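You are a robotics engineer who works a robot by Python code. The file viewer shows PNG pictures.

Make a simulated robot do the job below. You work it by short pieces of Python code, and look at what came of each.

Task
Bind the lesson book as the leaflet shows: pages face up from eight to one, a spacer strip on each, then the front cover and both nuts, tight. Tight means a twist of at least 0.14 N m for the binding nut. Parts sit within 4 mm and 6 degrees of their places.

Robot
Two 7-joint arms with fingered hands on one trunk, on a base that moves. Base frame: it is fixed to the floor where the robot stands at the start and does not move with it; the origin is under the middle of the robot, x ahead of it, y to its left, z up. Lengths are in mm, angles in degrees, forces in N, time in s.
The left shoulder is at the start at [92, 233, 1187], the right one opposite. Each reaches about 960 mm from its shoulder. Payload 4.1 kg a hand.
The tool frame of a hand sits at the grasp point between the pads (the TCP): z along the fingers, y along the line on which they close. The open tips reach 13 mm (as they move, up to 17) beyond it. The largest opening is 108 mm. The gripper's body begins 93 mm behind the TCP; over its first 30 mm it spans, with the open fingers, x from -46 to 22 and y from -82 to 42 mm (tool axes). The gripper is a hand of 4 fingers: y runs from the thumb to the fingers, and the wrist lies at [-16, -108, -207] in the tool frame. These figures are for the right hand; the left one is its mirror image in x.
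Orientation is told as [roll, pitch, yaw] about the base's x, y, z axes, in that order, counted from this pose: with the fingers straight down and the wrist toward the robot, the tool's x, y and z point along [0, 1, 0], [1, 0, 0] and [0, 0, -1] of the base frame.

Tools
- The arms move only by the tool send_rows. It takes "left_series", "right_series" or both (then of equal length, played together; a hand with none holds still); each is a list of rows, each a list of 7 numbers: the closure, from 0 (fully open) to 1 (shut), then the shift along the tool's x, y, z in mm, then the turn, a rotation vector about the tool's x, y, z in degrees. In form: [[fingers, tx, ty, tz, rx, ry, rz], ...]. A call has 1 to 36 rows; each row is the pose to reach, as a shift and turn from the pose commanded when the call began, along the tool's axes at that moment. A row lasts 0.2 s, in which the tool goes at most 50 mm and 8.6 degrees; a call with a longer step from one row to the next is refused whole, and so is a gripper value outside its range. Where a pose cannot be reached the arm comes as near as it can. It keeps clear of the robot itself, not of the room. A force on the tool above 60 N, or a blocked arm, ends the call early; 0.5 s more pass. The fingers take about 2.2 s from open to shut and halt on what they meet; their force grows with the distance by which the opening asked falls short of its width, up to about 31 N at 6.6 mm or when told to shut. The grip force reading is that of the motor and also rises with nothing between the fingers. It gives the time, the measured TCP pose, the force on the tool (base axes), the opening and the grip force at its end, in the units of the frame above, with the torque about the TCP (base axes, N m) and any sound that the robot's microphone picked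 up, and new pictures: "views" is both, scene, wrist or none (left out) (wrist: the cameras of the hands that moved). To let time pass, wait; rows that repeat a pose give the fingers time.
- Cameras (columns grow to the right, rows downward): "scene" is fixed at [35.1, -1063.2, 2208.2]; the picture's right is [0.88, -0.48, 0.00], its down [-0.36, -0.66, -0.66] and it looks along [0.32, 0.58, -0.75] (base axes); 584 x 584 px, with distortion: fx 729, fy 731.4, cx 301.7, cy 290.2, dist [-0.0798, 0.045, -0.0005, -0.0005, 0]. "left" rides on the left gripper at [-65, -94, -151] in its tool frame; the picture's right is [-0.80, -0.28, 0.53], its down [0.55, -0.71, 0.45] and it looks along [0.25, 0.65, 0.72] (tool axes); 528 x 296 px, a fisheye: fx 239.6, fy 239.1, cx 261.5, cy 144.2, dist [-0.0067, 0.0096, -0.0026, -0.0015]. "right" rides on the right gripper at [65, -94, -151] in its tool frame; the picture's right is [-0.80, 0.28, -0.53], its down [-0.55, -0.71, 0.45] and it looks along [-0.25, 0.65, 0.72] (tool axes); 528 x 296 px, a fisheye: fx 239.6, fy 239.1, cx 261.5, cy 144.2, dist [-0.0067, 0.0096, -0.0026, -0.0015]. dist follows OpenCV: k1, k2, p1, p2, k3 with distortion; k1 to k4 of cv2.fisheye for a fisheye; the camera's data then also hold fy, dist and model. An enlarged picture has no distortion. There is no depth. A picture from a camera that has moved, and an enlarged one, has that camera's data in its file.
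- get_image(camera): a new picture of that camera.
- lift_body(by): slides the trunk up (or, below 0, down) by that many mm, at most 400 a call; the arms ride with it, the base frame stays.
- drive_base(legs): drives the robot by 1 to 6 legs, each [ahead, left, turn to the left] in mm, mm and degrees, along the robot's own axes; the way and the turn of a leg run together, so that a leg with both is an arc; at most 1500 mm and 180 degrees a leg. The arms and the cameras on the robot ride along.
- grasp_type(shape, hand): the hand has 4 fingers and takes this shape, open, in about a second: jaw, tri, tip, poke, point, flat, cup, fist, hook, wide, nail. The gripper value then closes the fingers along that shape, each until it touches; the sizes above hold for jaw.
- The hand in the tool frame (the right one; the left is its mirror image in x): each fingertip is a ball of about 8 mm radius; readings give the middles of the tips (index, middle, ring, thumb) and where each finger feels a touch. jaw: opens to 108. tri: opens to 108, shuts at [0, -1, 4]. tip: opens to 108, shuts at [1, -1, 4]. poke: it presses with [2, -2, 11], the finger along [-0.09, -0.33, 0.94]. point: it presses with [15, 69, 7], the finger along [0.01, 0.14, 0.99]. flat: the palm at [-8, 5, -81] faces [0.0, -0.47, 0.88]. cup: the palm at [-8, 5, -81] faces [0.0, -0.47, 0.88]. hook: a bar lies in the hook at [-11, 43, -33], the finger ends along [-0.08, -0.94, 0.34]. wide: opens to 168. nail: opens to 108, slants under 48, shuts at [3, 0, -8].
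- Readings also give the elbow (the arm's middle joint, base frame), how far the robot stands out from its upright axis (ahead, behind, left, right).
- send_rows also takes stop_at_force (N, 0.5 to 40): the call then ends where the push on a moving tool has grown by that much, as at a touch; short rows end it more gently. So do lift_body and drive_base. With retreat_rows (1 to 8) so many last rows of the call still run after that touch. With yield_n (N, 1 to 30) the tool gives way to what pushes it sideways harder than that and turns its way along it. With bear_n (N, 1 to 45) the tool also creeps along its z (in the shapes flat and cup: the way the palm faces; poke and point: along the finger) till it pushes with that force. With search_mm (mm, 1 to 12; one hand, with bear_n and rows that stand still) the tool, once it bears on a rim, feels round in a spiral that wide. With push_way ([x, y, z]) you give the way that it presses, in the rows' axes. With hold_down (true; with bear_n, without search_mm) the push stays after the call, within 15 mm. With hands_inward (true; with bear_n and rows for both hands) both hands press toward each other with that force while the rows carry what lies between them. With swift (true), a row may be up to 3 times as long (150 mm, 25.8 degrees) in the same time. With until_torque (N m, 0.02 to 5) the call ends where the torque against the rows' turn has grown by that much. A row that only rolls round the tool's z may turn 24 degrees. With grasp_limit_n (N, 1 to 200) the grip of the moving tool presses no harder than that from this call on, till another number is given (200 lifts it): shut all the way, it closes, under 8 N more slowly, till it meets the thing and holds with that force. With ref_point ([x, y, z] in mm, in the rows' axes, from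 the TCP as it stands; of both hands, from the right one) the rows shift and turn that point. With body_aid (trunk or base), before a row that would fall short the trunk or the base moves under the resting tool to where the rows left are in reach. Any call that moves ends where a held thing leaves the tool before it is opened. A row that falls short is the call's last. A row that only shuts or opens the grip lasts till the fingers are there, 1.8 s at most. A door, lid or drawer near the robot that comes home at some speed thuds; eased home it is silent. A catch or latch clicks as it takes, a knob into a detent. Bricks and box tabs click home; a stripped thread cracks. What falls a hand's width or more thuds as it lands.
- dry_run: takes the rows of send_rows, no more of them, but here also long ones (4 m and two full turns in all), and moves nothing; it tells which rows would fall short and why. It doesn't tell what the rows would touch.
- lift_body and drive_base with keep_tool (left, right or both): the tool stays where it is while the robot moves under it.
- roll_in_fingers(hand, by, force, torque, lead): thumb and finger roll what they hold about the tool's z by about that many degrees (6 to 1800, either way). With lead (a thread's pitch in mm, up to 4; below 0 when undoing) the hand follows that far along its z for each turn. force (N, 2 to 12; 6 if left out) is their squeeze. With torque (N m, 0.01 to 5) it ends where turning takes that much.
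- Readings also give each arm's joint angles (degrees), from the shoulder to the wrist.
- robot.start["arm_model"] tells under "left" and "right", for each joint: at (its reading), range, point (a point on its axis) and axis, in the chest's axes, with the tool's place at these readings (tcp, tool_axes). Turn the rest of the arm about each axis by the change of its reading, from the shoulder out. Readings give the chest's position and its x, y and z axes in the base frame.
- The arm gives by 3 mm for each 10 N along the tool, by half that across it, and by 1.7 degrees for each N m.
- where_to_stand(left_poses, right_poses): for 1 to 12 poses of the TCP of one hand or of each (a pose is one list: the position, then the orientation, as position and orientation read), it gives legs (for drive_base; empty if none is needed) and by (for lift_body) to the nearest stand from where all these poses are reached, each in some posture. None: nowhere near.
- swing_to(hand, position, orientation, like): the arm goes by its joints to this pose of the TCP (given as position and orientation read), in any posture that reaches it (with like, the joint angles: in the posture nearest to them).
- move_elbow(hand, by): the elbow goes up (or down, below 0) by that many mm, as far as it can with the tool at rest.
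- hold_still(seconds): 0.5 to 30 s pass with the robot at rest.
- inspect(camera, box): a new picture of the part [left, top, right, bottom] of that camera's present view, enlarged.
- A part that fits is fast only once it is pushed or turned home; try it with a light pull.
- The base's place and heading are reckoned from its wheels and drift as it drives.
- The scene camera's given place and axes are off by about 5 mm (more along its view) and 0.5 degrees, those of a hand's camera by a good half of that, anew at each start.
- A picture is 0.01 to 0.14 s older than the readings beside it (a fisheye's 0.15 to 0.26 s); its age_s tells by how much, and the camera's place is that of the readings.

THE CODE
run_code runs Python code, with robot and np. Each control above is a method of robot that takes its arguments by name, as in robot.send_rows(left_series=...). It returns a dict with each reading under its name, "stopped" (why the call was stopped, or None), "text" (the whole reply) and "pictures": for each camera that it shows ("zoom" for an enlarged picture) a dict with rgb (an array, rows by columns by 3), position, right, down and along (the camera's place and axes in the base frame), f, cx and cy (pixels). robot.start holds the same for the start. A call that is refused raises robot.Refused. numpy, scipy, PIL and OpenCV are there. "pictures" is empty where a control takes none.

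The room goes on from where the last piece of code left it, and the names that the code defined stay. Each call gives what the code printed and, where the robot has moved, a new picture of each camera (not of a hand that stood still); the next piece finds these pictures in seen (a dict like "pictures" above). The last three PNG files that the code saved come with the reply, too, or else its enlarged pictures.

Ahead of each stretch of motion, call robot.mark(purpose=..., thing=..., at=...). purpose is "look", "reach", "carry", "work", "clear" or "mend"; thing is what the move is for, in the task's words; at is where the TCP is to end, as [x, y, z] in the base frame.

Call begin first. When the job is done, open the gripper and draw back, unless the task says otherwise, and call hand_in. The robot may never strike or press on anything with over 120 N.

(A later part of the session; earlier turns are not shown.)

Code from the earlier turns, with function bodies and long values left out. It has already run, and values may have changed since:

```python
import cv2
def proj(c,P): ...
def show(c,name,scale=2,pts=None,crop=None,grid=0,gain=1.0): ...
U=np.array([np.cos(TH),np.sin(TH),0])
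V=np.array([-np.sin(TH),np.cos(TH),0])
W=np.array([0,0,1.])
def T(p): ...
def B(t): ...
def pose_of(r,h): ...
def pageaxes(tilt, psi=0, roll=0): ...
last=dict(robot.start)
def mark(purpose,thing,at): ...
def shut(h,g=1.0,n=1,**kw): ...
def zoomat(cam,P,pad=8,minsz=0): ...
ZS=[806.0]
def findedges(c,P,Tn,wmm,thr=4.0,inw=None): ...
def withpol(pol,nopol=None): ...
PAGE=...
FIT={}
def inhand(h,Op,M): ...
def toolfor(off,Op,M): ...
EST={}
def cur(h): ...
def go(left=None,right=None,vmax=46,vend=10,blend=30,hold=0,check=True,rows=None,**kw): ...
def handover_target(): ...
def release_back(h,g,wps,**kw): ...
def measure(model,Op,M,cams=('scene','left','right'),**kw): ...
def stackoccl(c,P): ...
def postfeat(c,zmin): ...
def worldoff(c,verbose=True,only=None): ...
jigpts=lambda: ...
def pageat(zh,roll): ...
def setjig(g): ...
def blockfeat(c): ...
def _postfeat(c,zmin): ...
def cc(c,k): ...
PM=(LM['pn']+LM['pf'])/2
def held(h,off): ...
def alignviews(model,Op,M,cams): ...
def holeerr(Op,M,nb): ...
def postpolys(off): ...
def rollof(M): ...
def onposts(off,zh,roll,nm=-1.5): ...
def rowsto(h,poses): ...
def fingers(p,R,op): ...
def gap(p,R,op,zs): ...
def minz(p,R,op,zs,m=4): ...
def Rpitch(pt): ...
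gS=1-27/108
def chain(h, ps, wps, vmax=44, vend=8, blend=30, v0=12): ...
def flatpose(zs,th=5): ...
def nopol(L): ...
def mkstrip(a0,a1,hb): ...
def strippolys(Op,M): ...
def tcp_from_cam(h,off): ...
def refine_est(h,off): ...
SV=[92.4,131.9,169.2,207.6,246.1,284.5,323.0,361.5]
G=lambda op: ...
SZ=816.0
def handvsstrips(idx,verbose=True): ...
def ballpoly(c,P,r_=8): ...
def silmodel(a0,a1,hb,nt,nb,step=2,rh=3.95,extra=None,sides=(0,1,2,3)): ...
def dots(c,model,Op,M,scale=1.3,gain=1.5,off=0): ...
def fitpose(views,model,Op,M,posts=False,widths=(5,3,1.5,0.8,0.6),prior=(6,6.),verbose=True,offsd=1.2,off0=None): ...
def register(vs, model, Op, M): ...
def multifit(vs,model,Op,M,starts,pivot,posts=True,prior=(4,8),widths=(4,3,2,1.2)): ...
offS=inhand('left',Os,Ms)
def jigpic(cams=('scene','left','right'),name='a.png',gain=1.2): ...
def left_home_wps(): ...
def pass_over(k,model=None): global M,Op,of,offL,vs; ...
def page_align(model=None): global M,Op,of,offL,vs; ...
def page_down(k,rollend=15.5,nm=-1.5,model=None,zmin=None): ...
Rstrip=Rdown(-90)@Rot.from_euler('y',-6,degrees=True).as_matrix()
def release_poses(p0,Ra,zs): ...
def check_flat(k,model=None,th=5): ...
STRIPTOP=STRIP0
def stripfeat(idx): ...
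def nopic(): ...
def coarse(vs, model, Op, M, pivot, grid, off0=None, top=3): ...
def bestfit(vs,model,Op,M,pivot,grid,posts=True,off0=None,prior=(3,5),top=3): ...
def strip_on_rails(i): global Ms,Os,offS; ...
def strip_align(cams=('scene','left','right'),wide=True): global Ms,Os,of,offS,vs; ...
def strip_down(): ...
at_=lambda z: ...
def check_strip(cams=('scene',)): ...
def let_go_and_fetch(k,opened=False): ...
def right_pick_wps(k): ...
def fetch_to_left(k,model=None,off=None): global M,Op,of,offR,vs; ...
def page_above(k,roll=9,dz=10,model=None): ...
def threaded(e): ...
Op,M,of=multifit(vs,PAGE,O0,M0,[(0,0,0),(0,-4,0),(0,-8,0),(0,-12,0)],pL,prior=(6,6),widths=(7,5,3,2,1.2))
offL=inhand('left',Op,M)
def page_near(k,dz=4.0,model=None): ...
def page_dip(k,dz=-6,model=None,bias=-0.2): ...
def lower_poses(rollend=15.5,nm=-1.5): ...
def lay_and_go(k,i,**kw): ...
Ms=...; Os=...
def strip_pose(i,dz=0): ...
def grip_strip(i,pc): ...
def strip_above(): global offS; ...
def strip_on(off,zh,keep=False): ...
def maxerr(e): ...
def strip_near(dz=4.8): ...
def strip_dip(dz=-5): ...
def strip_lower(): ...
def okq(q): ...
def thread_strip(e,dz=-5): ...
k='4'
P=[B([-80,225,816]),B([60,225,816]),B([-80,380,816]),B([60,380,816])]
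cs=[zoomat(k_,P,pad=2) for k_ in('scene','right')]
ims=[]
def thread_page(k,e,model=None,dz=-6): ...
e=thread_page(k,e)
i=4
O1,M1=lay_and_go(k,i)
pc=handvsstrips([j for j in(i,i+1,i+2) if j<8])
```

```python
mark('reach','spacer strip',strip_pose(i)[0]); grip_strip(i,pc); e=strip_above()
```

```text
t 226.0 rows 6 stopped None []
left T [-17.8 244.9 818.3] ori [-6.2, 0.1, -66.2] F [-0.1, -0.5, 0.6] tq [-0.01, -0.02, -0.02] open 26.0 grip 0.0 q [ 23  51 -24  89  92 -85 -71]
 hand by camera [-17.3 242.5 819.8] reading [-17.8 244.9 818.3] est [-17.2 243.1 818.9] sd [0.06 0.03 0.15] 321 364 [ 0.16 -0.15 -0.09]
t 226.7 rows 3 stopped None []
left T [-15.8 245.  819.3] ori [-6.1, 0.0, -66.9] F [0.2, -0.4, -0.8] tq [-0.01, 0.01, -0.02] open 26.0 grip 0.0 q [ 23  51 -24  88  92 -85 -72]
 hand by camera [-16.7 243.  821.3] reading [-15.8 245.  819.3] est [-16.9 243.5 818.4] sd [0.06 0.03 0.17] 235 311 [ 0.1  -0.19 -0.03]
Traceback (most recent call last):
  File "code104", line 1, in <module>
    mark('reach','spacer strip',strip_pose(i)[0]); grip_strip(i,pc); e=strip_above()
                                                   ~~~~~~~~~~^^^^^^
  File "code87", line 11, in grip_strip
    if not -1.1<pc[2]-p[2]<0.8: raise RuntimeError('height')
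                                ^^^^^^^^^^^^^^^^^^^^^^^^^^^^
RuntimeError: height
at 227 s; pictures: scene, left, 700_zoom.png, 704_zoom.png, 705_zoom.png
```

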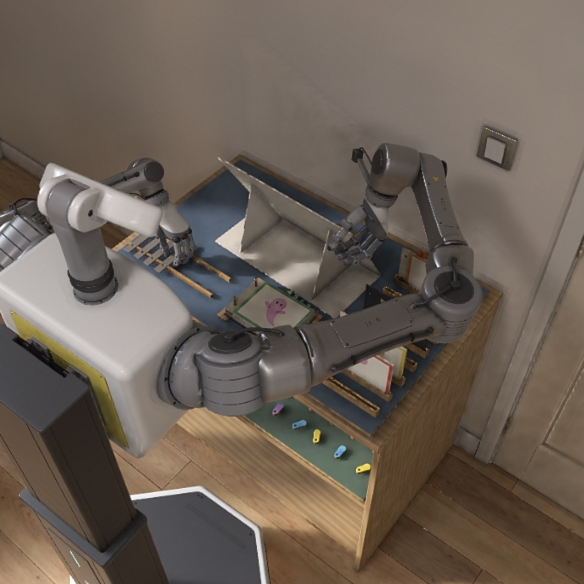

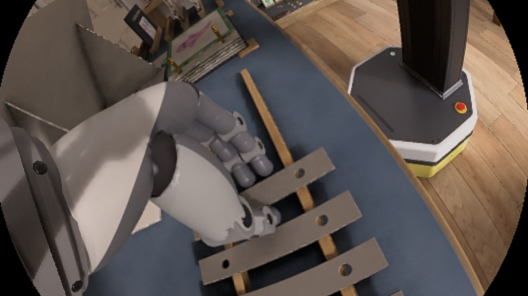

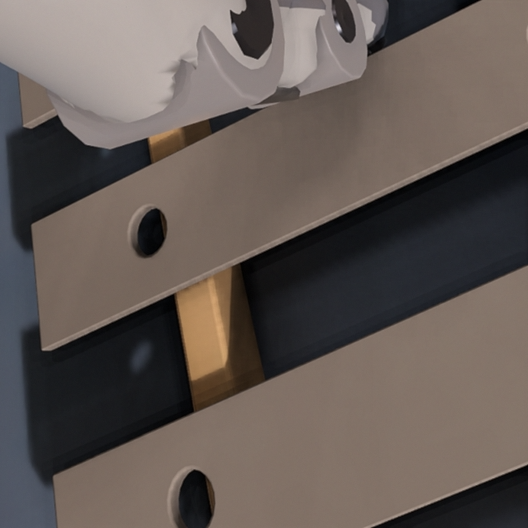

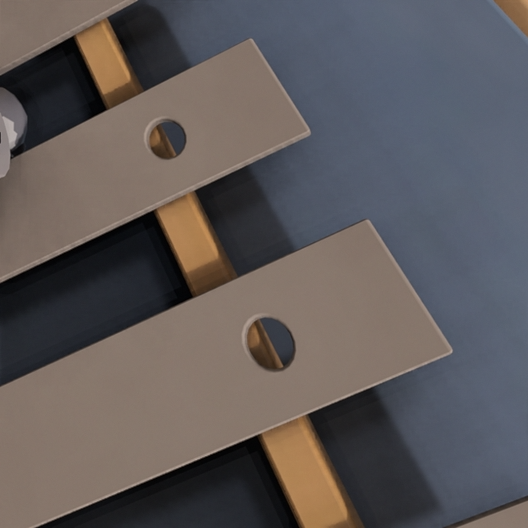

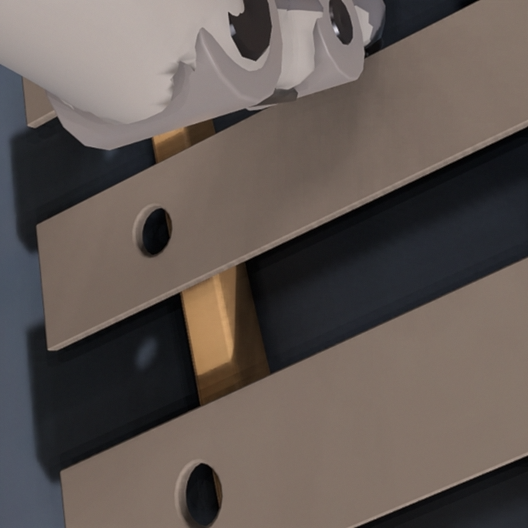

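```python
for idx in([4,5,6],[5,6],[6,7],[6],[5],[4]):
    print(idx,end=''); handvsstrips(idx)
print(last['left_fingertips'],last.get('left_touch'))
```

```text
[4, 5, 6] hand by camera [-16.3 243.2 819.1] reading [-15.8 245.  819.3] est [-16.9 243.5 818.4] sd [0.05 0.04 0.13] 249 271 [0.09 0.1  0.03]
[5, 6] hand by camera [-16.7 243.  821.3] reading [-15.8 245.  819.3] est [-16.9 243.5 818.4] sd [0.06 0.03 0.17] 236 313 [ 0.1  -0.19 -0.03]
[6, 7] hand by camera [-16.4 243.3 819.3] reading [-15.8 245.  819.3] est [-16.9 243.5 818.4] sd [0.06 0.03 0.24] 256 313 [-0.03 -0.01  0.1 ]
[6] hand by camera [-16.2 243.2 818.9] reading [-15.8 245.  819.3] est [-16.9 243.5 818.4] sd [0.08 0.03 0.26] 205 220 [-0.1   0.15  0.01]
[5] hand by camera [-16.4 242.3 819.4] reading [-15.8 245.  819.3] est [-16.9 243.5 818.4] sd [0.1  0.05 0.23] 156 156 [ 0.02 -0.02 -0.21]
[4] hand by camera [-16.5 244.4 818.9] reading [-15.8 245.  819.3] est [-16.9 243.5 818.4] sd [0.14 0.25 0.47] 99 100 [0.   0.14 0.2 ]
[[-9.5, 21.0, 4.1], [8.4, 21.1, 4.5], [27.9, 20.8, 0.3], [1.5, -21.7, 2.9]] None
at 227 s; pictures: 721_zoom.png, 723_zoom.png, 724_zoom.png
```

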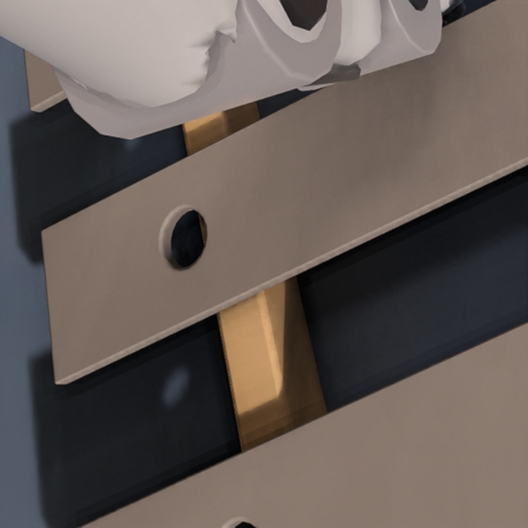

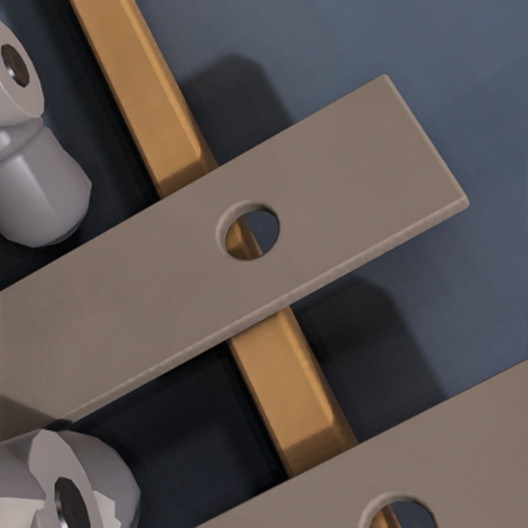

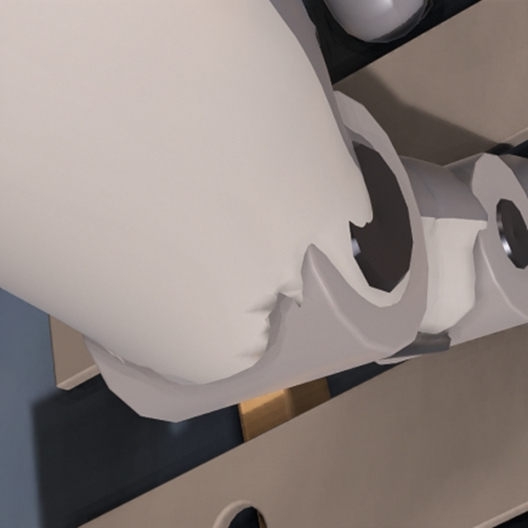

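```python
SV[5]+=0.9
def hand_robust(i):
    L=np.array([handvsstrips([j],verbose=False) for j in range(i,min(i+3,8))]); pc=np.median(L,0)
    if len(L)==3: pc=pc+V*((L[2]-pc)@V)
    print(' hand',np.round(T(pc),1),'singles',np.round([T(x) for x in L],1).tolist(),'reading',np.round(T(pose_of(last,'left')[0]),1)); return pc
def pinch_strip(i,pc):
    EST['left']=(pc,cur('left')[1])
    r=shut('left',grasp_limit_n=5.5,n=3)
    if not r.get('left_touch') or r['left_touch'][3] is None or r['left_opening']<13: raise RuntimeError('grip')
    strip_on_rails(i)
    if abs(rollof(Ms))>7: raise RuntimeError('rolled')
def grip_strip(i,pc):
    EST['left']=(pc,cur('left')[1]); p,R=strip_pose(i)
    r=go(rows=rowsto('left',[(gS,p+W*dz,R) for dz in(10.5,6,2.5,0,0,0)])); pc=hand_robust(i)
    if not -1.0<pc[2]-p[2]<0.8: raise RuntimeError('height')
    pinch_strip(i,pc)
pc=hand_robust(4); pinch_strip(4,pc); e=strip_above()
```

```text
hand [-16.3 243.2 818.9] singles [[-16.5, 244.4, 818.9], [-16.3, 243.2, 819.3], [-16.2, 243.2, 818.9]] reading [-15.8 245.  819.3]
t 228.4 None ['left_touch: [[-8.9, 10.7, 4.6], [8.8, 9.4, 3.7], [28.1, 9.1, -0.1], [1.6, -11.2, 3.7]]']
left T [-16.  245.  819.5] ori [-6.1, 0.0, -66.8] F [0.1, -0.3, 1.2] tq [0.01, 0.03, 0.02] open 16.5 grip 5.5 q [ 23  51 -24  88  92 -85 -72]
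[[-8.2, 17.1, 5.6], [9.3, 15.4, 4.3], [29.2, 14.8, 0.3], [0.1, -16.9, 3.0]]
 coarse [ 0.75  0.    0.   -1.5   0.    2.  ] [174, 175, 176]
 fit: s 84/93 l 91/99 | move [-0.  -0.1  0.3] [ 0.   0.1 -0. ] sd [0.75 0.84 0.87] off {'l': [-0.4, 0.4, 0.7], 's': [0.4, -0.4, -0.5]}
strip [-10.3 245.1 816.8] roll -2.5 pitch -0.2 yaw 3.4 [ 6.2 -1.9  1.5]
t 232.9 rows 16 stopped None ['left_touch: [[-9.6, 10.6, 4.5], [8.3, 9.8, 4.1], [28.4, 9.4, -0.5], [0.2, -10.9, 3.7]]']
left T [ -7.    0.3 869.6] ori [-5.7, -2.5, -69.9] F [1.0, 0.1, 0.4] tq [0.0, 0.04, 0.01] open 15.8 grip 6.1 q [ 31  37 -35 105  82 -81 -44]
 coarse [ 0.    1.   -1.2   0.    0.    0.25] [317, 312, 320]
 fit: s 84/95 sP 15/21 l 80/91 lP 20/25 r 99/101 rP 20/21 | move [-0.1 -0.  -0.1] [-0.1 -0.1  0.1] sd [0.09 0.11 0.2 ] off {'l': [0.8, 0.4, 0.6], 'r': [0.0, 0.3, -0.4], 's': [-0.1, 0.0, -0.0]}
[array([ 0.1 , -0.88,  5.2 ]), array([-0.04, -0.79,  5.31])] roll 2.8 pitch 0.1 [ 7.1 -0.6  3.5]
at 233 s; pictures: scene, left, a.png
```

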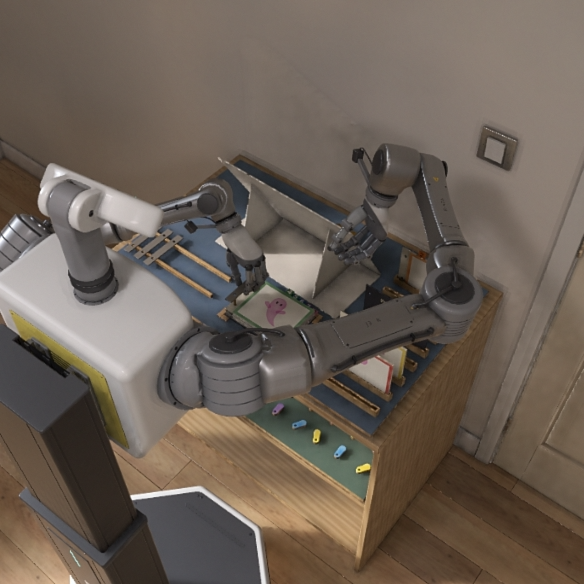

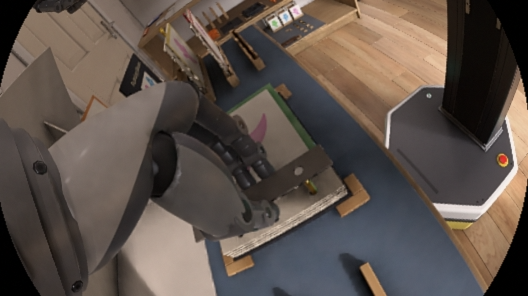

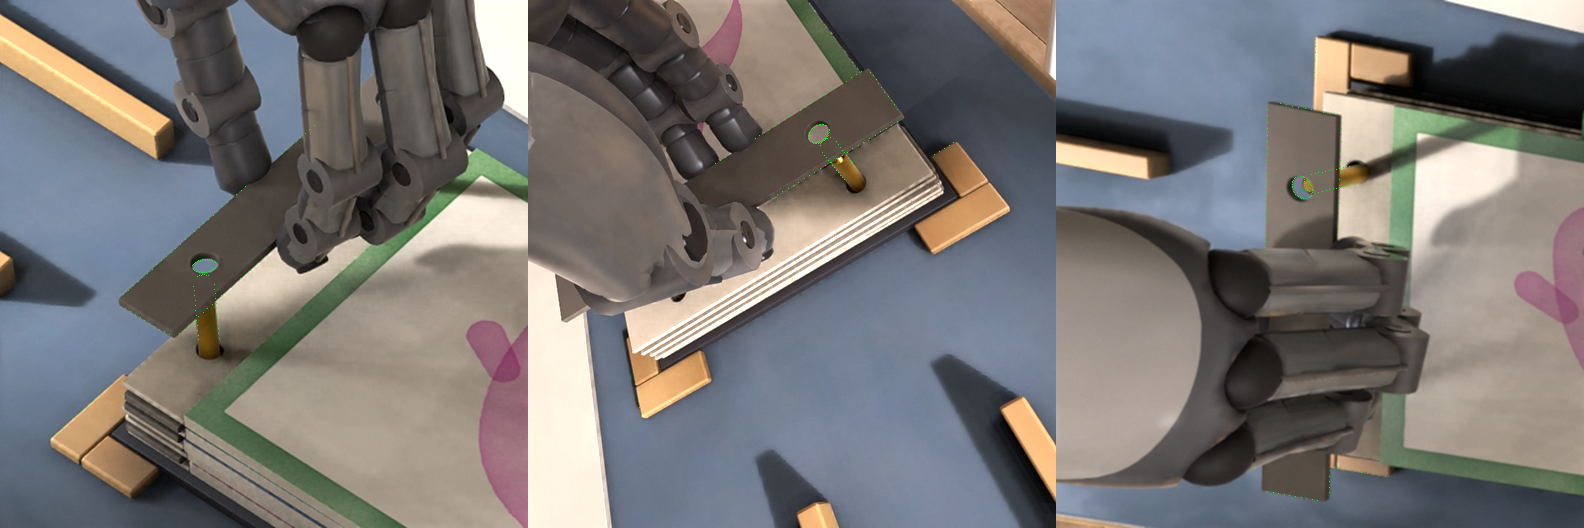

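```python
def strip_dip(dz=-5,bu=0.45):
    z0=Os[2]-PM[2]; zs=[z0-1.2,min(z0-2.4,2.8),1.0,-1.0,(dz-1)/2,dz,dz,dz]; ps=[]
    for z in zs: p,R=strip_on(offS,PM[2]+z,True); ps.append((1,p+U*bu*min(1,(z0-z)/6),R))
    mark('carry','spacer strip',ps[-1][1]); r=go(rows=rowsto('left',ps),views='both')
    if r['stopped']: raise RuntimeError('lost')
    return strip_align()
def thread_strip(e,dz=-5):
    for t in range(2):
        if maxerr(e)>1.2 or (min(x[2] for x in e)>6.5 and maxerr(e)>.7): e=strip_near()
    if maxerr(e)>1.3 or FIT['worst']<.55: raise RuntimeError('not aligned')
    e=strip_dip(dz)
    if not(FIT['worst']>0.55 and maxerr(e)<1.7 and max(x[2] for x in e)<dz+1 and abs(Ms[2,1])<.06): raise RuntimeError('not threaded')
    e=strip_lower() or e
    if abs(Ms[2,1])>.08: raise RuntimeError('tilted')
    return e
e=thread_strip(e)
```

```text
t 235.0 rows 8 stopped None ['left_touch: [[-8.6, 10.4, 5.0], [8.4, 10.3, 3.2], [27.6, 7.5, -0.2], [0.2, -10.6, 4.0]]']
left T [ -7.6   3.  859.4] ori [-5.7, -2.5, -69.9] F [0.0, -0.2, 0.1] tq [0.04, 0.01, 0.03] open 15.8 grip 5.1 q [ 31  37 -35 104  81 -80 -46]
 coarse [-1.   -1.    0.    0.    0.    0.25] [307, 307, 307]
 fit: s 85/92 sP 18/21 l 84/94 lP 15/17 r 88/101 rP 16/19 | move [ 0. -0.  0.] [-0. -0. -0.] sd [0.1  0.11 0.17] off {'l': [0.6, 0.1, 0.6], 'r': [0.4, 0.3, 0.1], 's': [-0.1, 0.0, 0.0]}
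[array([-0.91,  1.35, -5.53]), array([-1.05,  1.38, -5.11])] roll 2.7 pitch 0.3 [ 5.8 -1.5  2.6]
Traceback (most recent call last):
  File "code107", line 16, in <module>
    e=thread_strip(e)
  File "code107", line 12, in thread_strip
    if not(FIT['worst']>0.55 and maxerr(e)<1.7 and max(x[2] for x in e)<dz+1 and abs(Ms[2,1])<.06): raise RuntimeError('not threaded')
                                                                                                    ^^^^^^^^^^^^^^^^^^^^^^^^^^^^^^^^^^
RuntimeError: not threaded
at 235 s; pictures: scene, left, a.png
```

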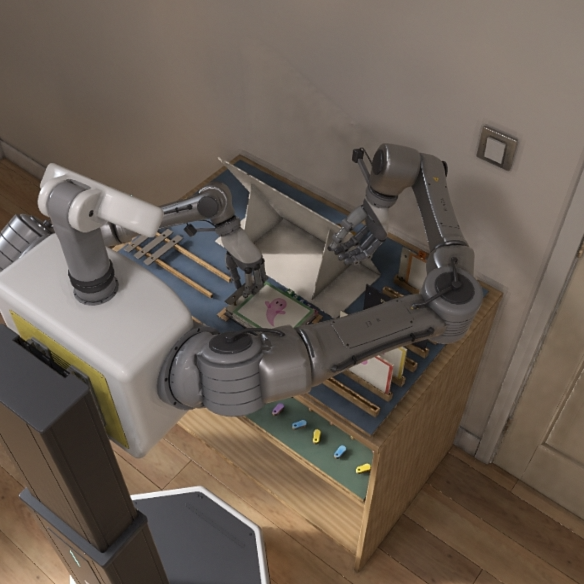

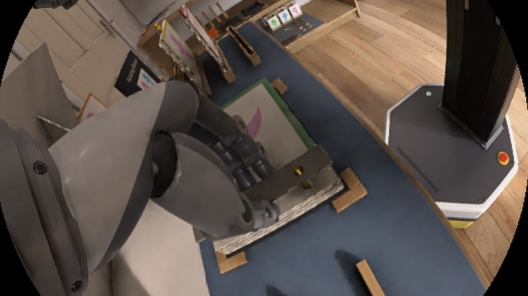

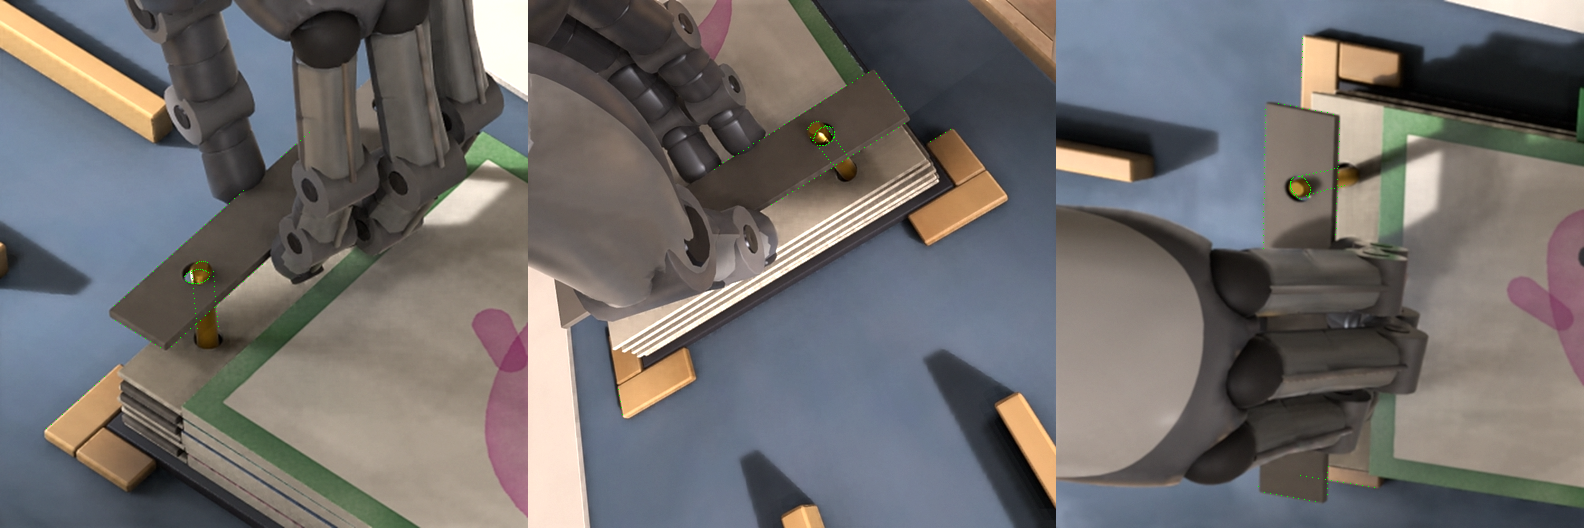

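```python
def thread_strip(e,dz=-5):
    for t in range(2):
        if maxerr(e)>1.2 or (min(x[2] for x in e)>6.5 and maxerr(e)>.7): e=strip_near()
    if maxerr(e)>1.3 or FIT['worst']<.55: raise RuntimeError('not aligned')
    e=strip_dip(dz)
    if not(FIT['worst']>0.55 and maxerr(e)<2.1 and max(x[2] for x in e)<dz+1 and abs(Ms[2,1])<.06): raise RuntimeError('not threaded')
    e=strip_lower() or e
    if abs(Ms[2,1])>.08: raise RuntimeError('tilted')
    return e
e=strip_lower(); assert abs(Ms[2,1])<.05 and FIT['worst']>.55
k='3'; r=let_go_and_fetch(k); check_strip(); jigpic(('scene',))
```

```text
t 236.5 rows 5 stopped None ['left_touch: [[-9.5, 11.0, 5.4], [8.5, 9.5, 4.1], [28.5, 8.3, -0.4], [1.2, -11.0, 4.4]]']
left T [ -4.6   1.2 846.5] ori [-5.7, -2.5, -69.9] F [-0.6, 1.7, 0.7] tq [0.0, 0.0, -0.02] open 15.7 grip 6.0 q [ 30  36 -36 103  81 -80 -47]
 coarse [1.   0.   1.2  0.   0.   0.25] [318, 319, 321]
 fit: s 74/84 sP 24/31 l 78/92 lP 38/39 r 89/95 rP 16/28 | move [ 0. -0.  0.] [ 0. -0. -0.] sd [0.07 0.08 0.15] off {'l': [0.9, -0.4, -0.5], 'r': [0.6, 0.0, 0.4], 's': [-0.1, 0.0, 0.0]}
[array([  0.55,  -0.5 , -16.91]), array([  0.41,  -0.27, -16.81])] roll 2.6 pitch 0.1 [ 6.  -0.7  2.1]
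{'posts': 22} {'p1': 16}
t 242.8 rows 26 stopped None []
left T [ -82.3 -222.1 1021.5] ori [179.8, 55.0, -1.9] F [-0.3, 0.0, -1.2] tq [0.0, 0.04, -0.02] open 30.2 grip 0.0 q [  58   17 -118  113  -45  -99  -66]
right T [  35.4 -359.3  919.3] ori [0.1, 0.1, 23.6] F [0.0, -0.1, 0.2] tq [0.0, 0.04, 0.0] open 20.7 grip 0.0 q [  55   66  -68  117 -141   67 -104]
 fit: s 188/193 sP 71/74 | move [ 0.3  0.  -0.3] [-0.2 -0.2  0.2] sd [0.37 0.91 1.12] off {'s': [-0.3, 0.1, -0.0]}
strip lies [  0.3   0.2 829.7] expected z 830.0 roll 0.2 pitch -0.2
at 243 s; pictures: scene, right, left, a.png
```

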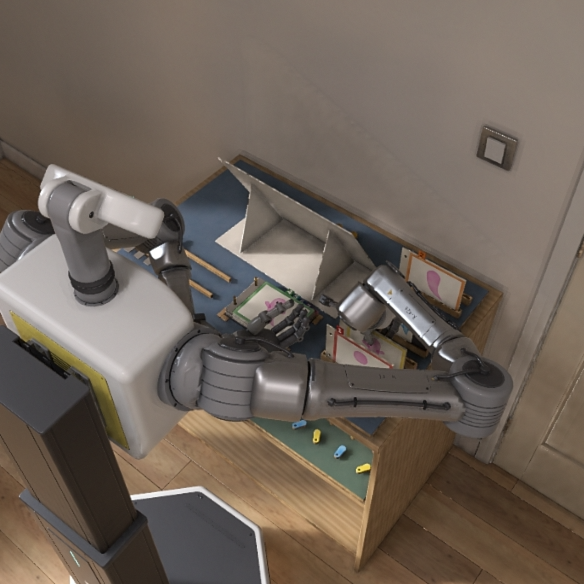

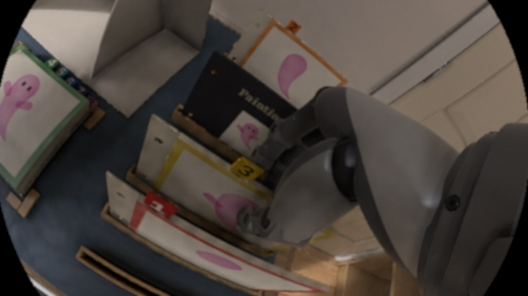

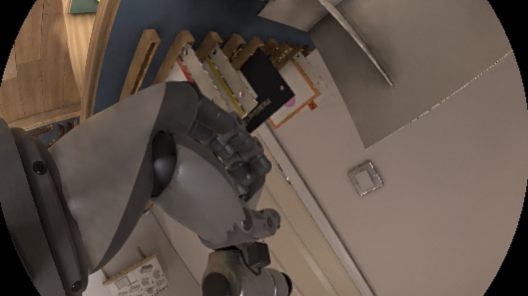

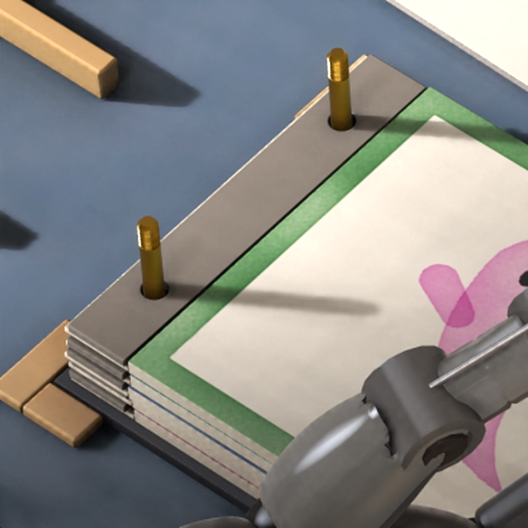

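```python
COVV=[('right',zoomat('right',[B([138,-255,800]),B([138,-255,940]),B([138,-400,800]),B([138,-400,940])],pad=2)),('left',zoomat('left',[B([138,-255,800]),B([138,-255,940]),B([138,-450,800]),B([138,-450,940])],pad=2))]
q=fetch_to_left(k); assert okq(q); pass_over(k); e=page_above(k)
```

```text
{'p1': 35, 'hand': 38} {}
t 244.1 None ['right_touch: [[9.5, 0.3, 4.2], [-10.7, -1.2, 4.4], [-28.2, -0.8, 1.0], [0.1, -6.4, 2.8]]']
right T [  35.3 -359.2  919.4] ori [0.1, 0.1, 23.7] F [0.1, -0.3, 0.5] tq [-0.02, 0.01, 0.02] open 2.7 grip 30.9 q [  55   66  -68  117 -141   67 -104]
[[8.8, 5.8, 3.7], [-9.8, 6.1, 3.5], [-28.0, 4.4, 0.9], [-0.1, -12.2, 2.2]]
t 248.0 rows 17 stopped None ['right_touch: [[9.6, 1.4, 4.2], [-9.0, -0.4, 3.5], [-27.0, -0.9, 0.8], [0.8, -4.8, 3.0]]']
right T [  12.8 -220.4 1077.9] ori [3.6, 54.0, 1.0] F [-0.5, 0.2, -0.6] tq [0.03, -0.02, -0.01] open 0.0 grip 31.2 q [  71   48  -62   84  -80   94 -103]
 fit: s 183/195 l 143/164 r 142/156 | move [ 0.8 -1.3  5.7] [0.  2.8 0.2] sd [0.7  0.7  0.71] off {'l': [0.6, 0.6, -0.0], 'r': [0.9, 0.5, -0.3], 's': [-1.7, -1.1, 0.5]}
left TCP in page [126.7 -49.8  -0.2]
t 250.1 None ['left_touch: [[-8.3, 1.4, 4.1], [11.2, -0.5, 2.9], [27.8, 0.3, -0.4], [-1.2, -3.4, 1.4]]', 'right_touch: [[9.2, 1.2, 4.7], [-9.5, 0.2, 3.1], [-27.4, -0.7, 0.0], [1.4, -5.2, 3.3]]']
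left T [ -82.4 -221.7 1021.5] ori [179.9, 55.3, -1.7] F [0.4, 0.8, 0.0] tq [0.06, 0.05, 0.02] open 1.0 grip 30.5 q [  58   17 -118  113  -45  -99  -67]
[[-9.1, 6.6, 3.7], [10.9, 6.9, 2.7], [27.9, 5.6, 0.4], [-1.3, -7.7, 1.6]]
t 252.4 rows 4 stopped None ['left_touch: [[-10.3, 1.2, 4.1], [9.7, -0.4, 3.4], [26.9, -1.4, -0.1], [0.1, -3.9, 2.2]]']
right T [  46.9 -235.6 1103.2] ori [3.6, 54.1, 0.9] F [0.2, -0.8, 0.6] tq [0.01, -0.04, -0.01] open 19.3 grip 0.0 q [  74   48  -61   76  -79   98 -109]
 fit: s 195/205 l 162/183 r 147/174 | move [-1.1 -2.8  3.4] [-0.2  0.4  0.9] sd [0.7  0.7  0.71] off {'l': [-0.4, 0.5, -0.1], 'r': [1.5, 0.6, -0.8], 's': [-1.4, -1.1, 0.9]}
in left [-127.     4.4   48.9] [-0.1 -3.3  0. ]
t 255.3 rows 12 stopped None ['left_touch: [[-9.2, 1.8, 4.3], [9.8, -0.1, 3.3], [27.1, -1.6, 0.5], [-1.0, -4.7, 2.1]]']
left T [ -48.6 -124.   888.1] ori [92.3, 84.1, -63.7] F [-0.4, 0.1, 0.0] tq [-0.06, 0.03, 0.0] open 0.0 grip 31.1 q [  46   24 -105  117  -15  -98  -63]
 starts [973]
 fit: s 110/126 sP 12/12 s 180/201 sP 7/7 l 108/123 lP 28/28 l 168/188 lP 12/12 r 133/140 rP 7/7 r 199/205 rP 12/12 | move [ 0.   0.1 -0. ] [ 0.1 -0.  -0.1] sd [0.1  0.11 0.13] off {'l': [0.1, 0.6, -0.9], 'r': [1.4, -0.4, -0.8], 's': [-0.1, 0.0, 0.1]}
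[array([-0.17,  0.07,  7.02]), array([-0.31,  0.11,  7.9 ])] roll 10.5 pitch 0.6
at 255 s; pictures: scene, right, left, a.png
```

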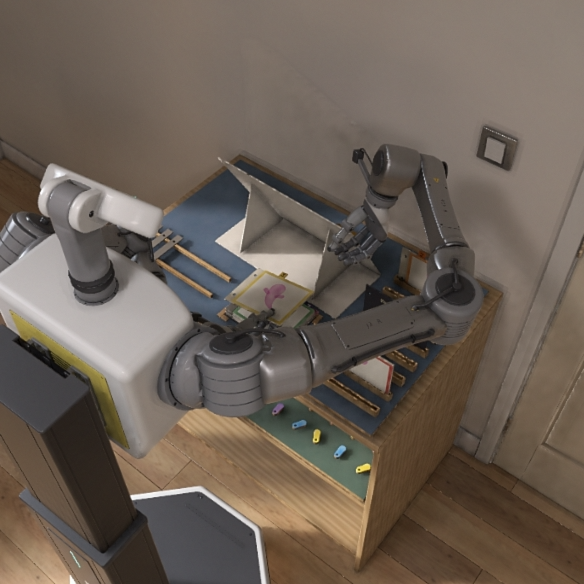

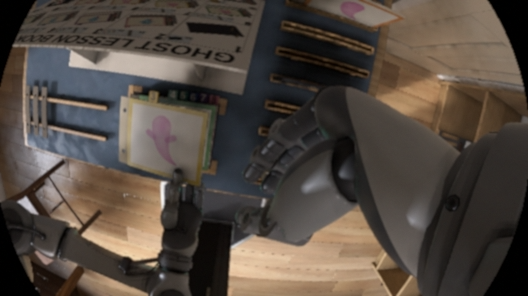

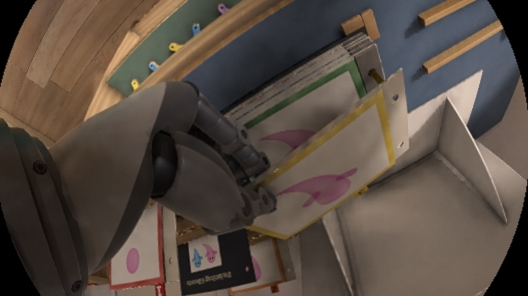

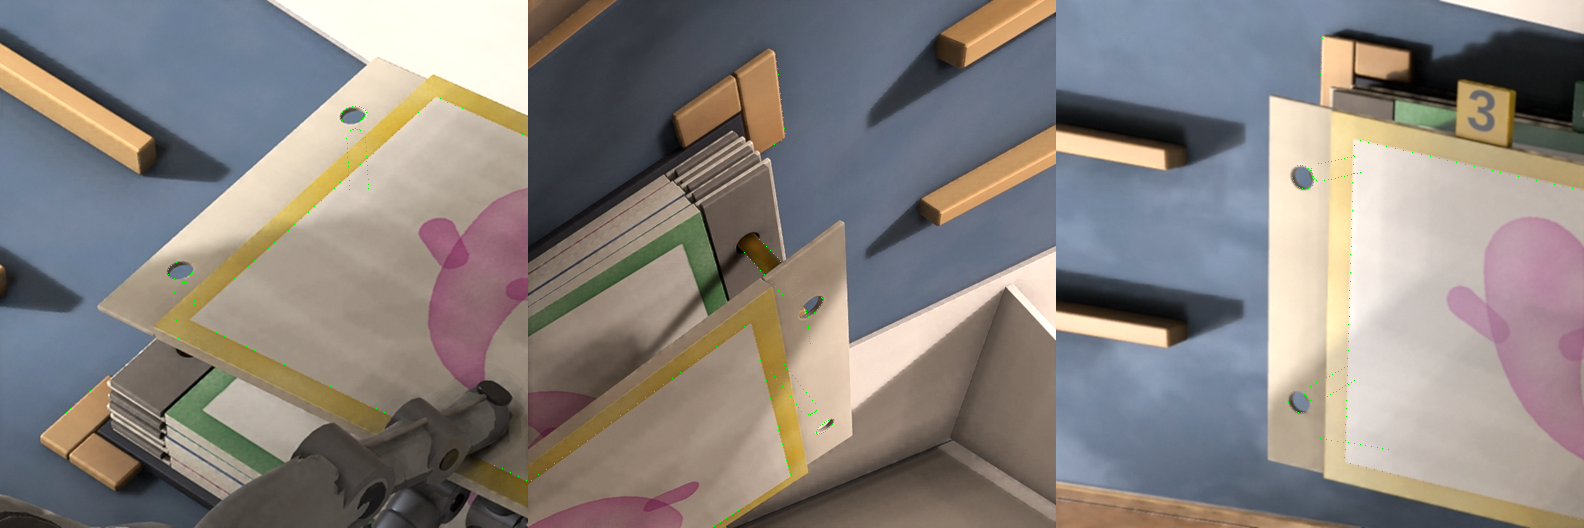

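```python
COVV.append(('left',zoomat('left',[B([138,-255,800]),B([138,-255,940]),B([138,-450,800]),B([138,-450,940])],pad=2)))
print('gap at dip',gap(*onposts(offL,PM[2]-6,rollof(M),-1.5),2,ZS[0]))
e=thread_page(k,e)
```

```text
gap at dip 4.980809692032581
t 257.4 rows 8 stopped None ['left_touch: [[-9.0, 2.1, 3.2], [11.1, 0.4, 2.9], [27.1, -0.9, 1.0], [-0.6, -4.1, 2.2]]']
left T [ -47.4 -123.7  875.9] ori [84.6, 84.3, -71.3] F [0.4, -0.3, 0.9] tq [-0.01, -0.02, -0.03] open 0.0 grip 30.8 q [  45   23 -105  115  -15  -96  -62]
 starts [1006]
 fit: s 105/121 sP 24/31 s 170/198 sP 19/25 l 110/116 lP 32/37 l 179/187 lP 16/20 r 123/134 rP 22/25 r 186/198 rP 21/31 | move [ 0.  0. -0.] [ 0.   0.  -0.1] sd [0.06 0.06 0.07] off {'l': [-0.2, 0.4, 0.7], 'r': [1.3, -0.8, -0.2], 's': [-0.0, 0.1, 0.2]}
[array([ 0.77,  0.22, -8.16]), array([ 0.63,  0.12, -7.69])] roll 11.2 pitch 0.3
at 257 s; pictures: scene, left, a.png
```

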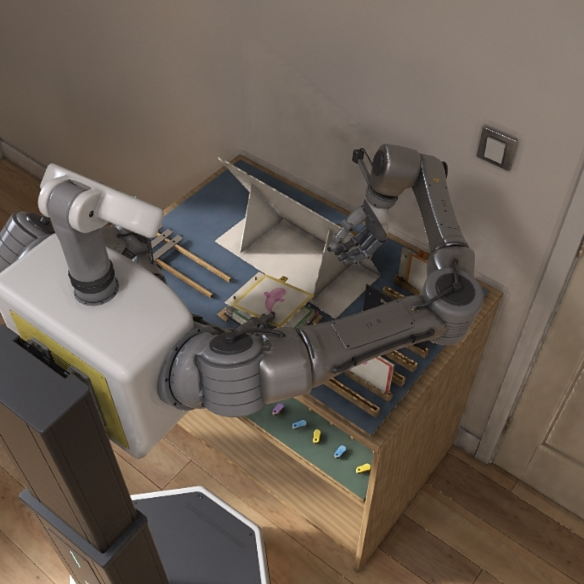

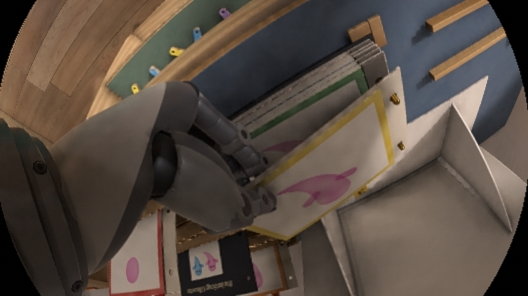

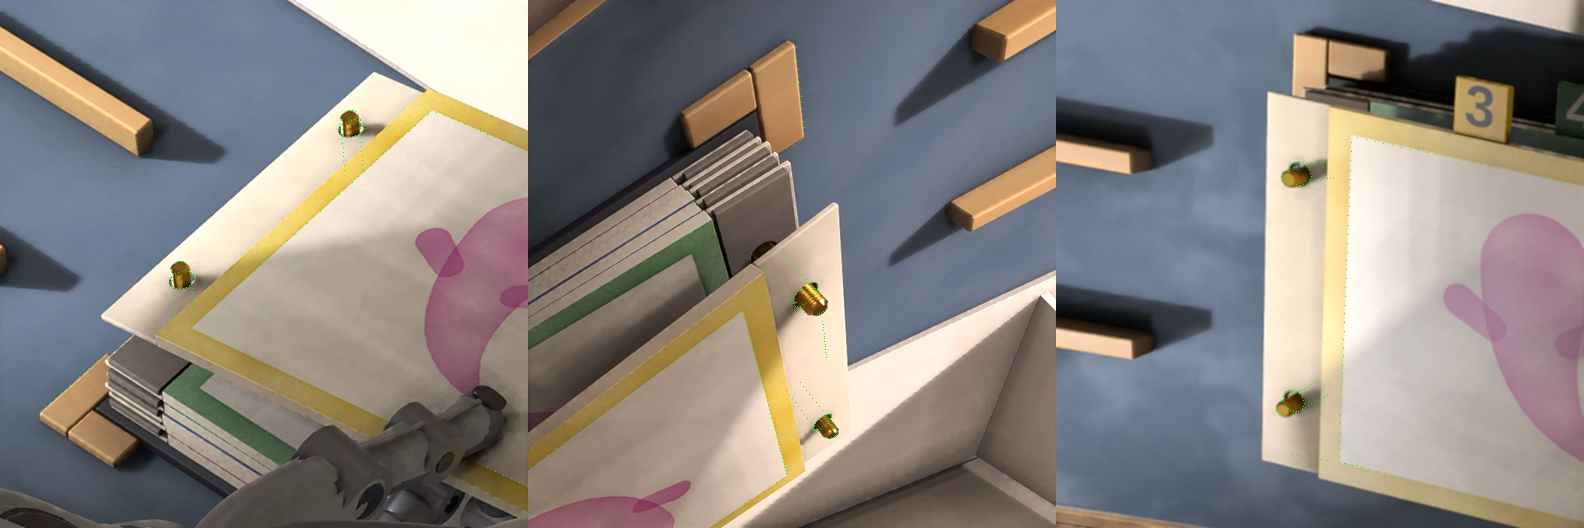

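```python
ps=lower_poses(); p0,Ra=ps[-1][1:] if ps else cur('left'); rp=release_poses(p0,Ra,ZS[0])
print('now',np.round(T(cur('left')[0]),1))
for g,p,R in ps+rp: print(round(g,2),np.round(T(p),1),'pitch below horiz %.1f'%np.degrees(np.arcsin(-R[2,2])),'gap %.1f'%gap(p,R,2 if g==1 else 22,ZS[0]))
```

```text
zend 849.5 gaps [ 9. 13.]
now [ -47.8 -124.5  875. ]
1 [ -48.2 -123.8  879.2] pitch below horiz 0.8 gap 9.3
1 [ -48.2 -122.6  883.1] pitch below horiz 0.9 gap 12.8
0.79 [ -48.2 -122.6  883.1] pitch below horiz 0.9 gap 4.5
0.79 [ -48.2 -122.6  883.1] pitch below horiz 0.9 gap 4.5
0.79 [ -47.5 -122.6  879.5] pitch below horiz 6.1 gap 4.5
0.79 [ -46.6 -122.6  875.6] pitch below horiz 13.1 gap 4.5
0.79 [ -45.6 -122.6  872.3] pitch below horiz 20.2 gap 4.5
0.79 [ -44.7 -122.6  869. ] pitch below horiz 27.2 gap 4.5
0.79 [ -43.9 -122.6  865.7] pitch below horiz 33.2 gap 4.5
0.79 [ -43.5 -122.6  864. ] pitch below horiz 36.0 gap 4.5
0.79 [ -48.5 -122.6  864. ] pitch below horiz 36.0 gap 5.2
0.79 [ -56.5 -122.6  864. ] pitch below horiz 36.0 gap 6.2
0.79 [ -67.5 -122.6  865.2] pitch below horiz 36.0 gap 10.0
0.79 [ -81.5 -122.6  869.4] pitch below horiz 36.0 gap 22.0
at 257 s; pictures: none, as the robot has not moved
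```

```python
i=5; O1,M1=lay_and_go(k,i); ZS[0]=O1[2]+2.5; print(ZS); pc=hand_robust(i)
```

```text
zend 849.5 gaps [ 9. 13.]
t 261.8 rows 14 stopped None []
left T [ -81.8 -122.1  869.3] ori [-0.1, 53.9, -156.6] F [0.1, 0.4, -0.1] tq [0.01, -0.02, 0.0] open 21.9 grip 0.1 q [ 51  26 -90 127  32 -97 -72]
{'posts': 30}
t 267.0 rows 22 stopped None []
left T [-17.6 282.3 834.3] ori [-5.9, 0.2, -66.5] F [0.0, -0.1, -0.2] tq [0.04, 0.03, 0.01] open 25.1 grip 0.0 q [ 26  58 -30  86 100 -82 -75]
 starts [287]
 fit: s 14/24 sP 34/40 s 38/66 sP 25/38 r 45/69 rP 31/39 r 98/151 rP 33/46 | move [-0.4  0.   2.8] [-0.3  1.2 -0. ] sd [0.09 0.09 0.16] off {'r': [0.7, 0.1, -1.9], 's': [0.2, -0.0, 0.1]}
placed 3 [ -1.2   1.2 847.2] expected z 833.9 roll -4.1 pitch -2.2 yaw -0.1
[np.float64(849.7306548035936)]
 hand [-17.6 280.1 834.9] singles [[-17.7, 279.8, 834.7], [-17.7, 280.2, 835.3], [-17.5, 280.1, 834.9]] reading [-17.6 282.3 834.3]
at 267 s; pictures: scene, left, a.png
```

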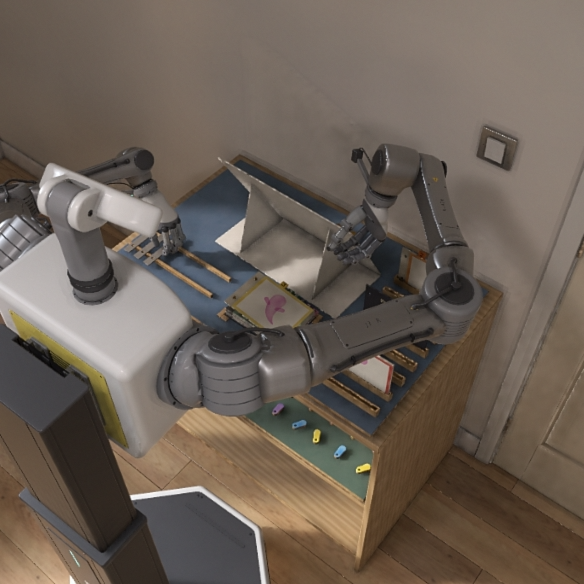

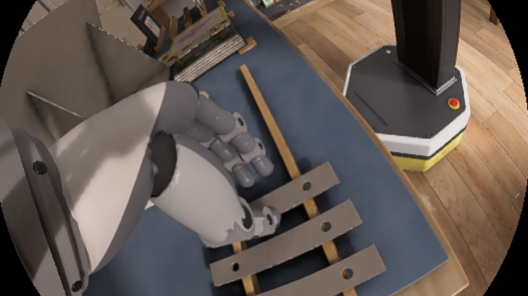

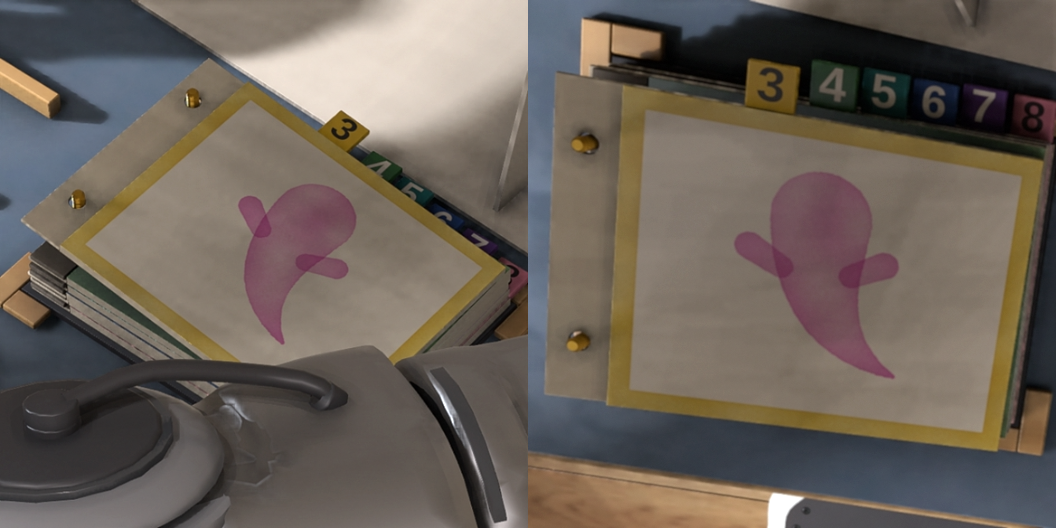

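```python
ZS[0]=831.5
O0=B([0,0.5,854]); M0=pageaxes(0,0,-6.5); vs=alignviews(PAGE,O0,M0,('scene','right'))
O1,M1,of=bestfit(vs,PAGE,O0,M0,O0,dict(da=[-1.5,0,1.5],db=[-1.5,0,1.5],dn=np.arange(-4,4.1,1),yaw=[-1,0,1],pitch=[-3,-2,-1,0,1,2,3]))
print(np.round(T(O1),1),'roll %.1f pitch %.1f'%(rollof(M1),np.degrees(np.arcsin(M1[2,1]))),holeerr(O1,M1,-1.5))
cz=[zoomat(k_,[B([u_-12,12,845]),B([u_+12,-12,845]),B([u_-12,-12,862]),B([u_+12,12,862])],pad=1) for k_ in('scene','right') for u_ in(-40,40)]
show(np.hstack([cv2.resize(c['rgb'],(400,400)) for c in cz]),'a.png',1,gain=1.4)
c=zoomat('left',[B([-70,15,800]),B([70,15,800]),B([70,-170,862]),B([-70,-170,862]),B([-70,15,862])],pad=2); show(c['rgb'],'b.png',1.5,gain=1.4)
```

```text
 coarse [ 0.  0. -1.  0.  0. -1.] [657, 655, 654]
 fit: s 109/124 sP 26/30 s 161/179 sP 19/24 r 107/124 rP 22/25 r 191/206 rP 29/34 | move [ 0.  0. -0.] [ 0. -0. -0.] sd [0.06 0.08 0.12] off {'r': [1.2, 0.0, -1.1], 's': [-0.1, 0.0, 0.0]}
[  0.1   0.9 853.4] roll -6.6 pitch 0.3 [array([-0.11,  1.24, -7.23]), array([-0.26, -0.24, -6.87])]
at 267 s; pictures: a.png, b.png
```

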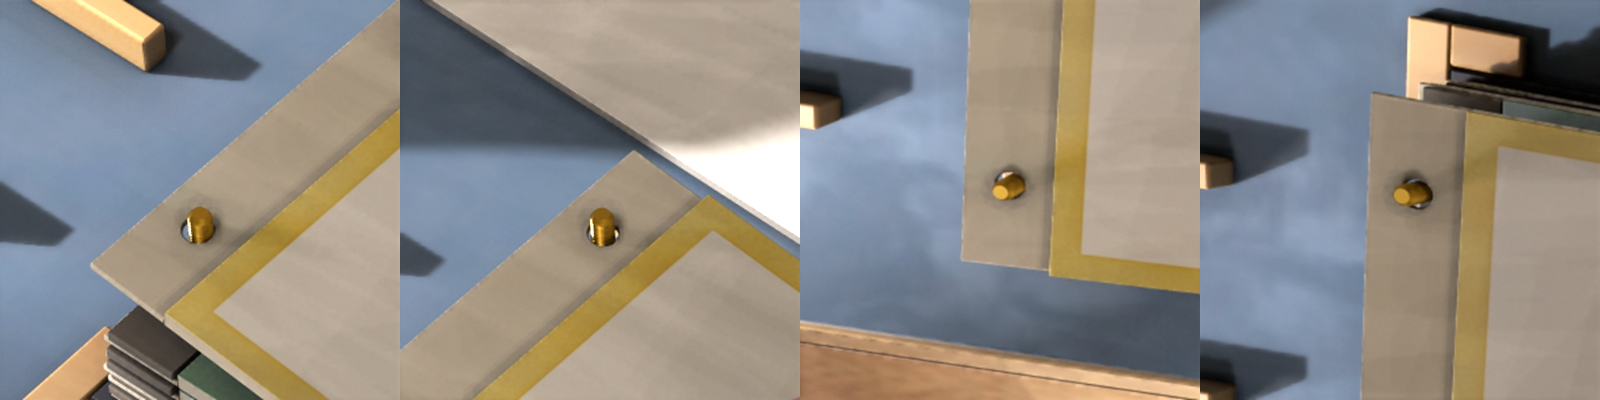

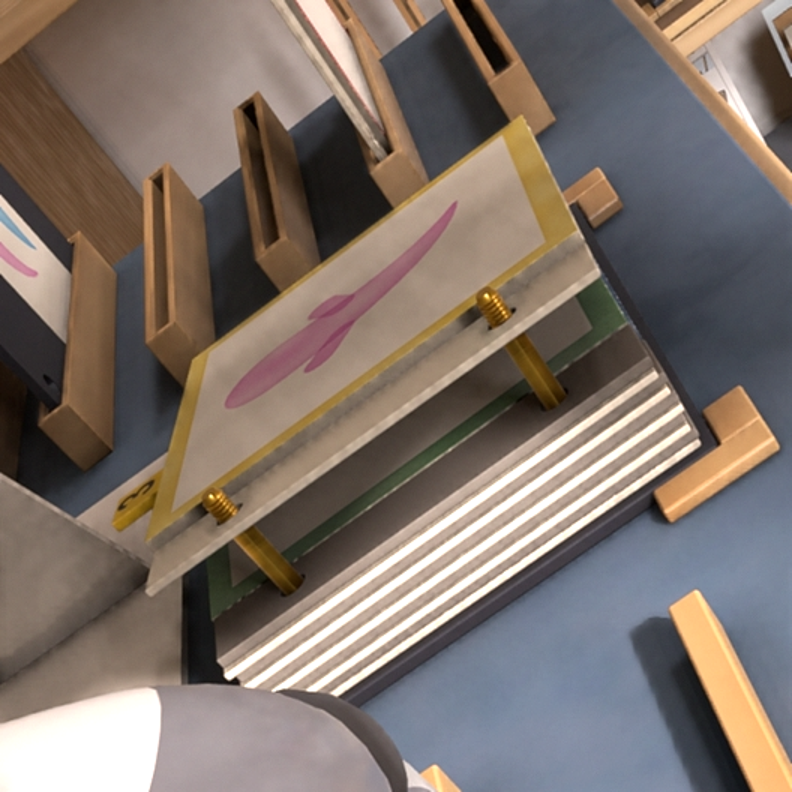

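```python
print(np.round(np.array([U,V,W])@Rstrip,2))
tips=np.array(last['left_fingertips'])
pt=B([-45,36,862]); print(np.round([T(pt+Rstrip@t_) for t_ in tips],1))
c,r_=fingers(pt,Rstrip,26); 
for cc_,rr in zip(c,r_):
    if cc_[2]<890: print(np.round(cc_,1),rr)
```

```text
[[ 0.99  0.   -0.1 ]
 [ 0.   -1.   -0.  ]
 [-0.1   0.   -0.99]]
[[-53.7  14.6 858. ]
 [-36.6  15.4 856.4]
 [-16.9  15.1 858.1]
 [-44.7  58.3 858.9]]
[-54.3  15.  859.5] 8.3
[-53.9  11.5 863.1] 8.350000000000001
[-53.6   8.  866.7] 8.4
[-53.2   4.5 870.3] 8.45
[-52.8   1.  873.9] 8.5
[-52.8   1.  873.9] 8.5
[-52.1  -2.  880.8] 8.75
[-51.3  -5.  887.8] 9.0
[-35.4  15.  857.5] 8.3
[-35.   11.5 861.1] 8.350000000000001
[-34.7   8.  864.7] 8.4
[-34.3   4.5 868.3] 8.45
[-33.9   1.  871.9] 8.5
[-33.9   1.  871.9] 8.5
[-33.2  -2.  878.9] 8.75
[-32.4  -5.  885.8] 9.0
[-18.5  15.  855.7] 8.3
[-18.1  11.5 859.3] 8.350000000000001
[-17.8   8.  862.9] 8.4
[-17.4   4.5 866.5] 8.45
[-17.    1.  870.1] 8.5
[-17.    1.  870.1] 8.5
[-16.3  -2.  877.1] 8.75
[-15.5  -5.  884. ] 9.0
at 267 s; pictures: none, as the robot has not moved
```

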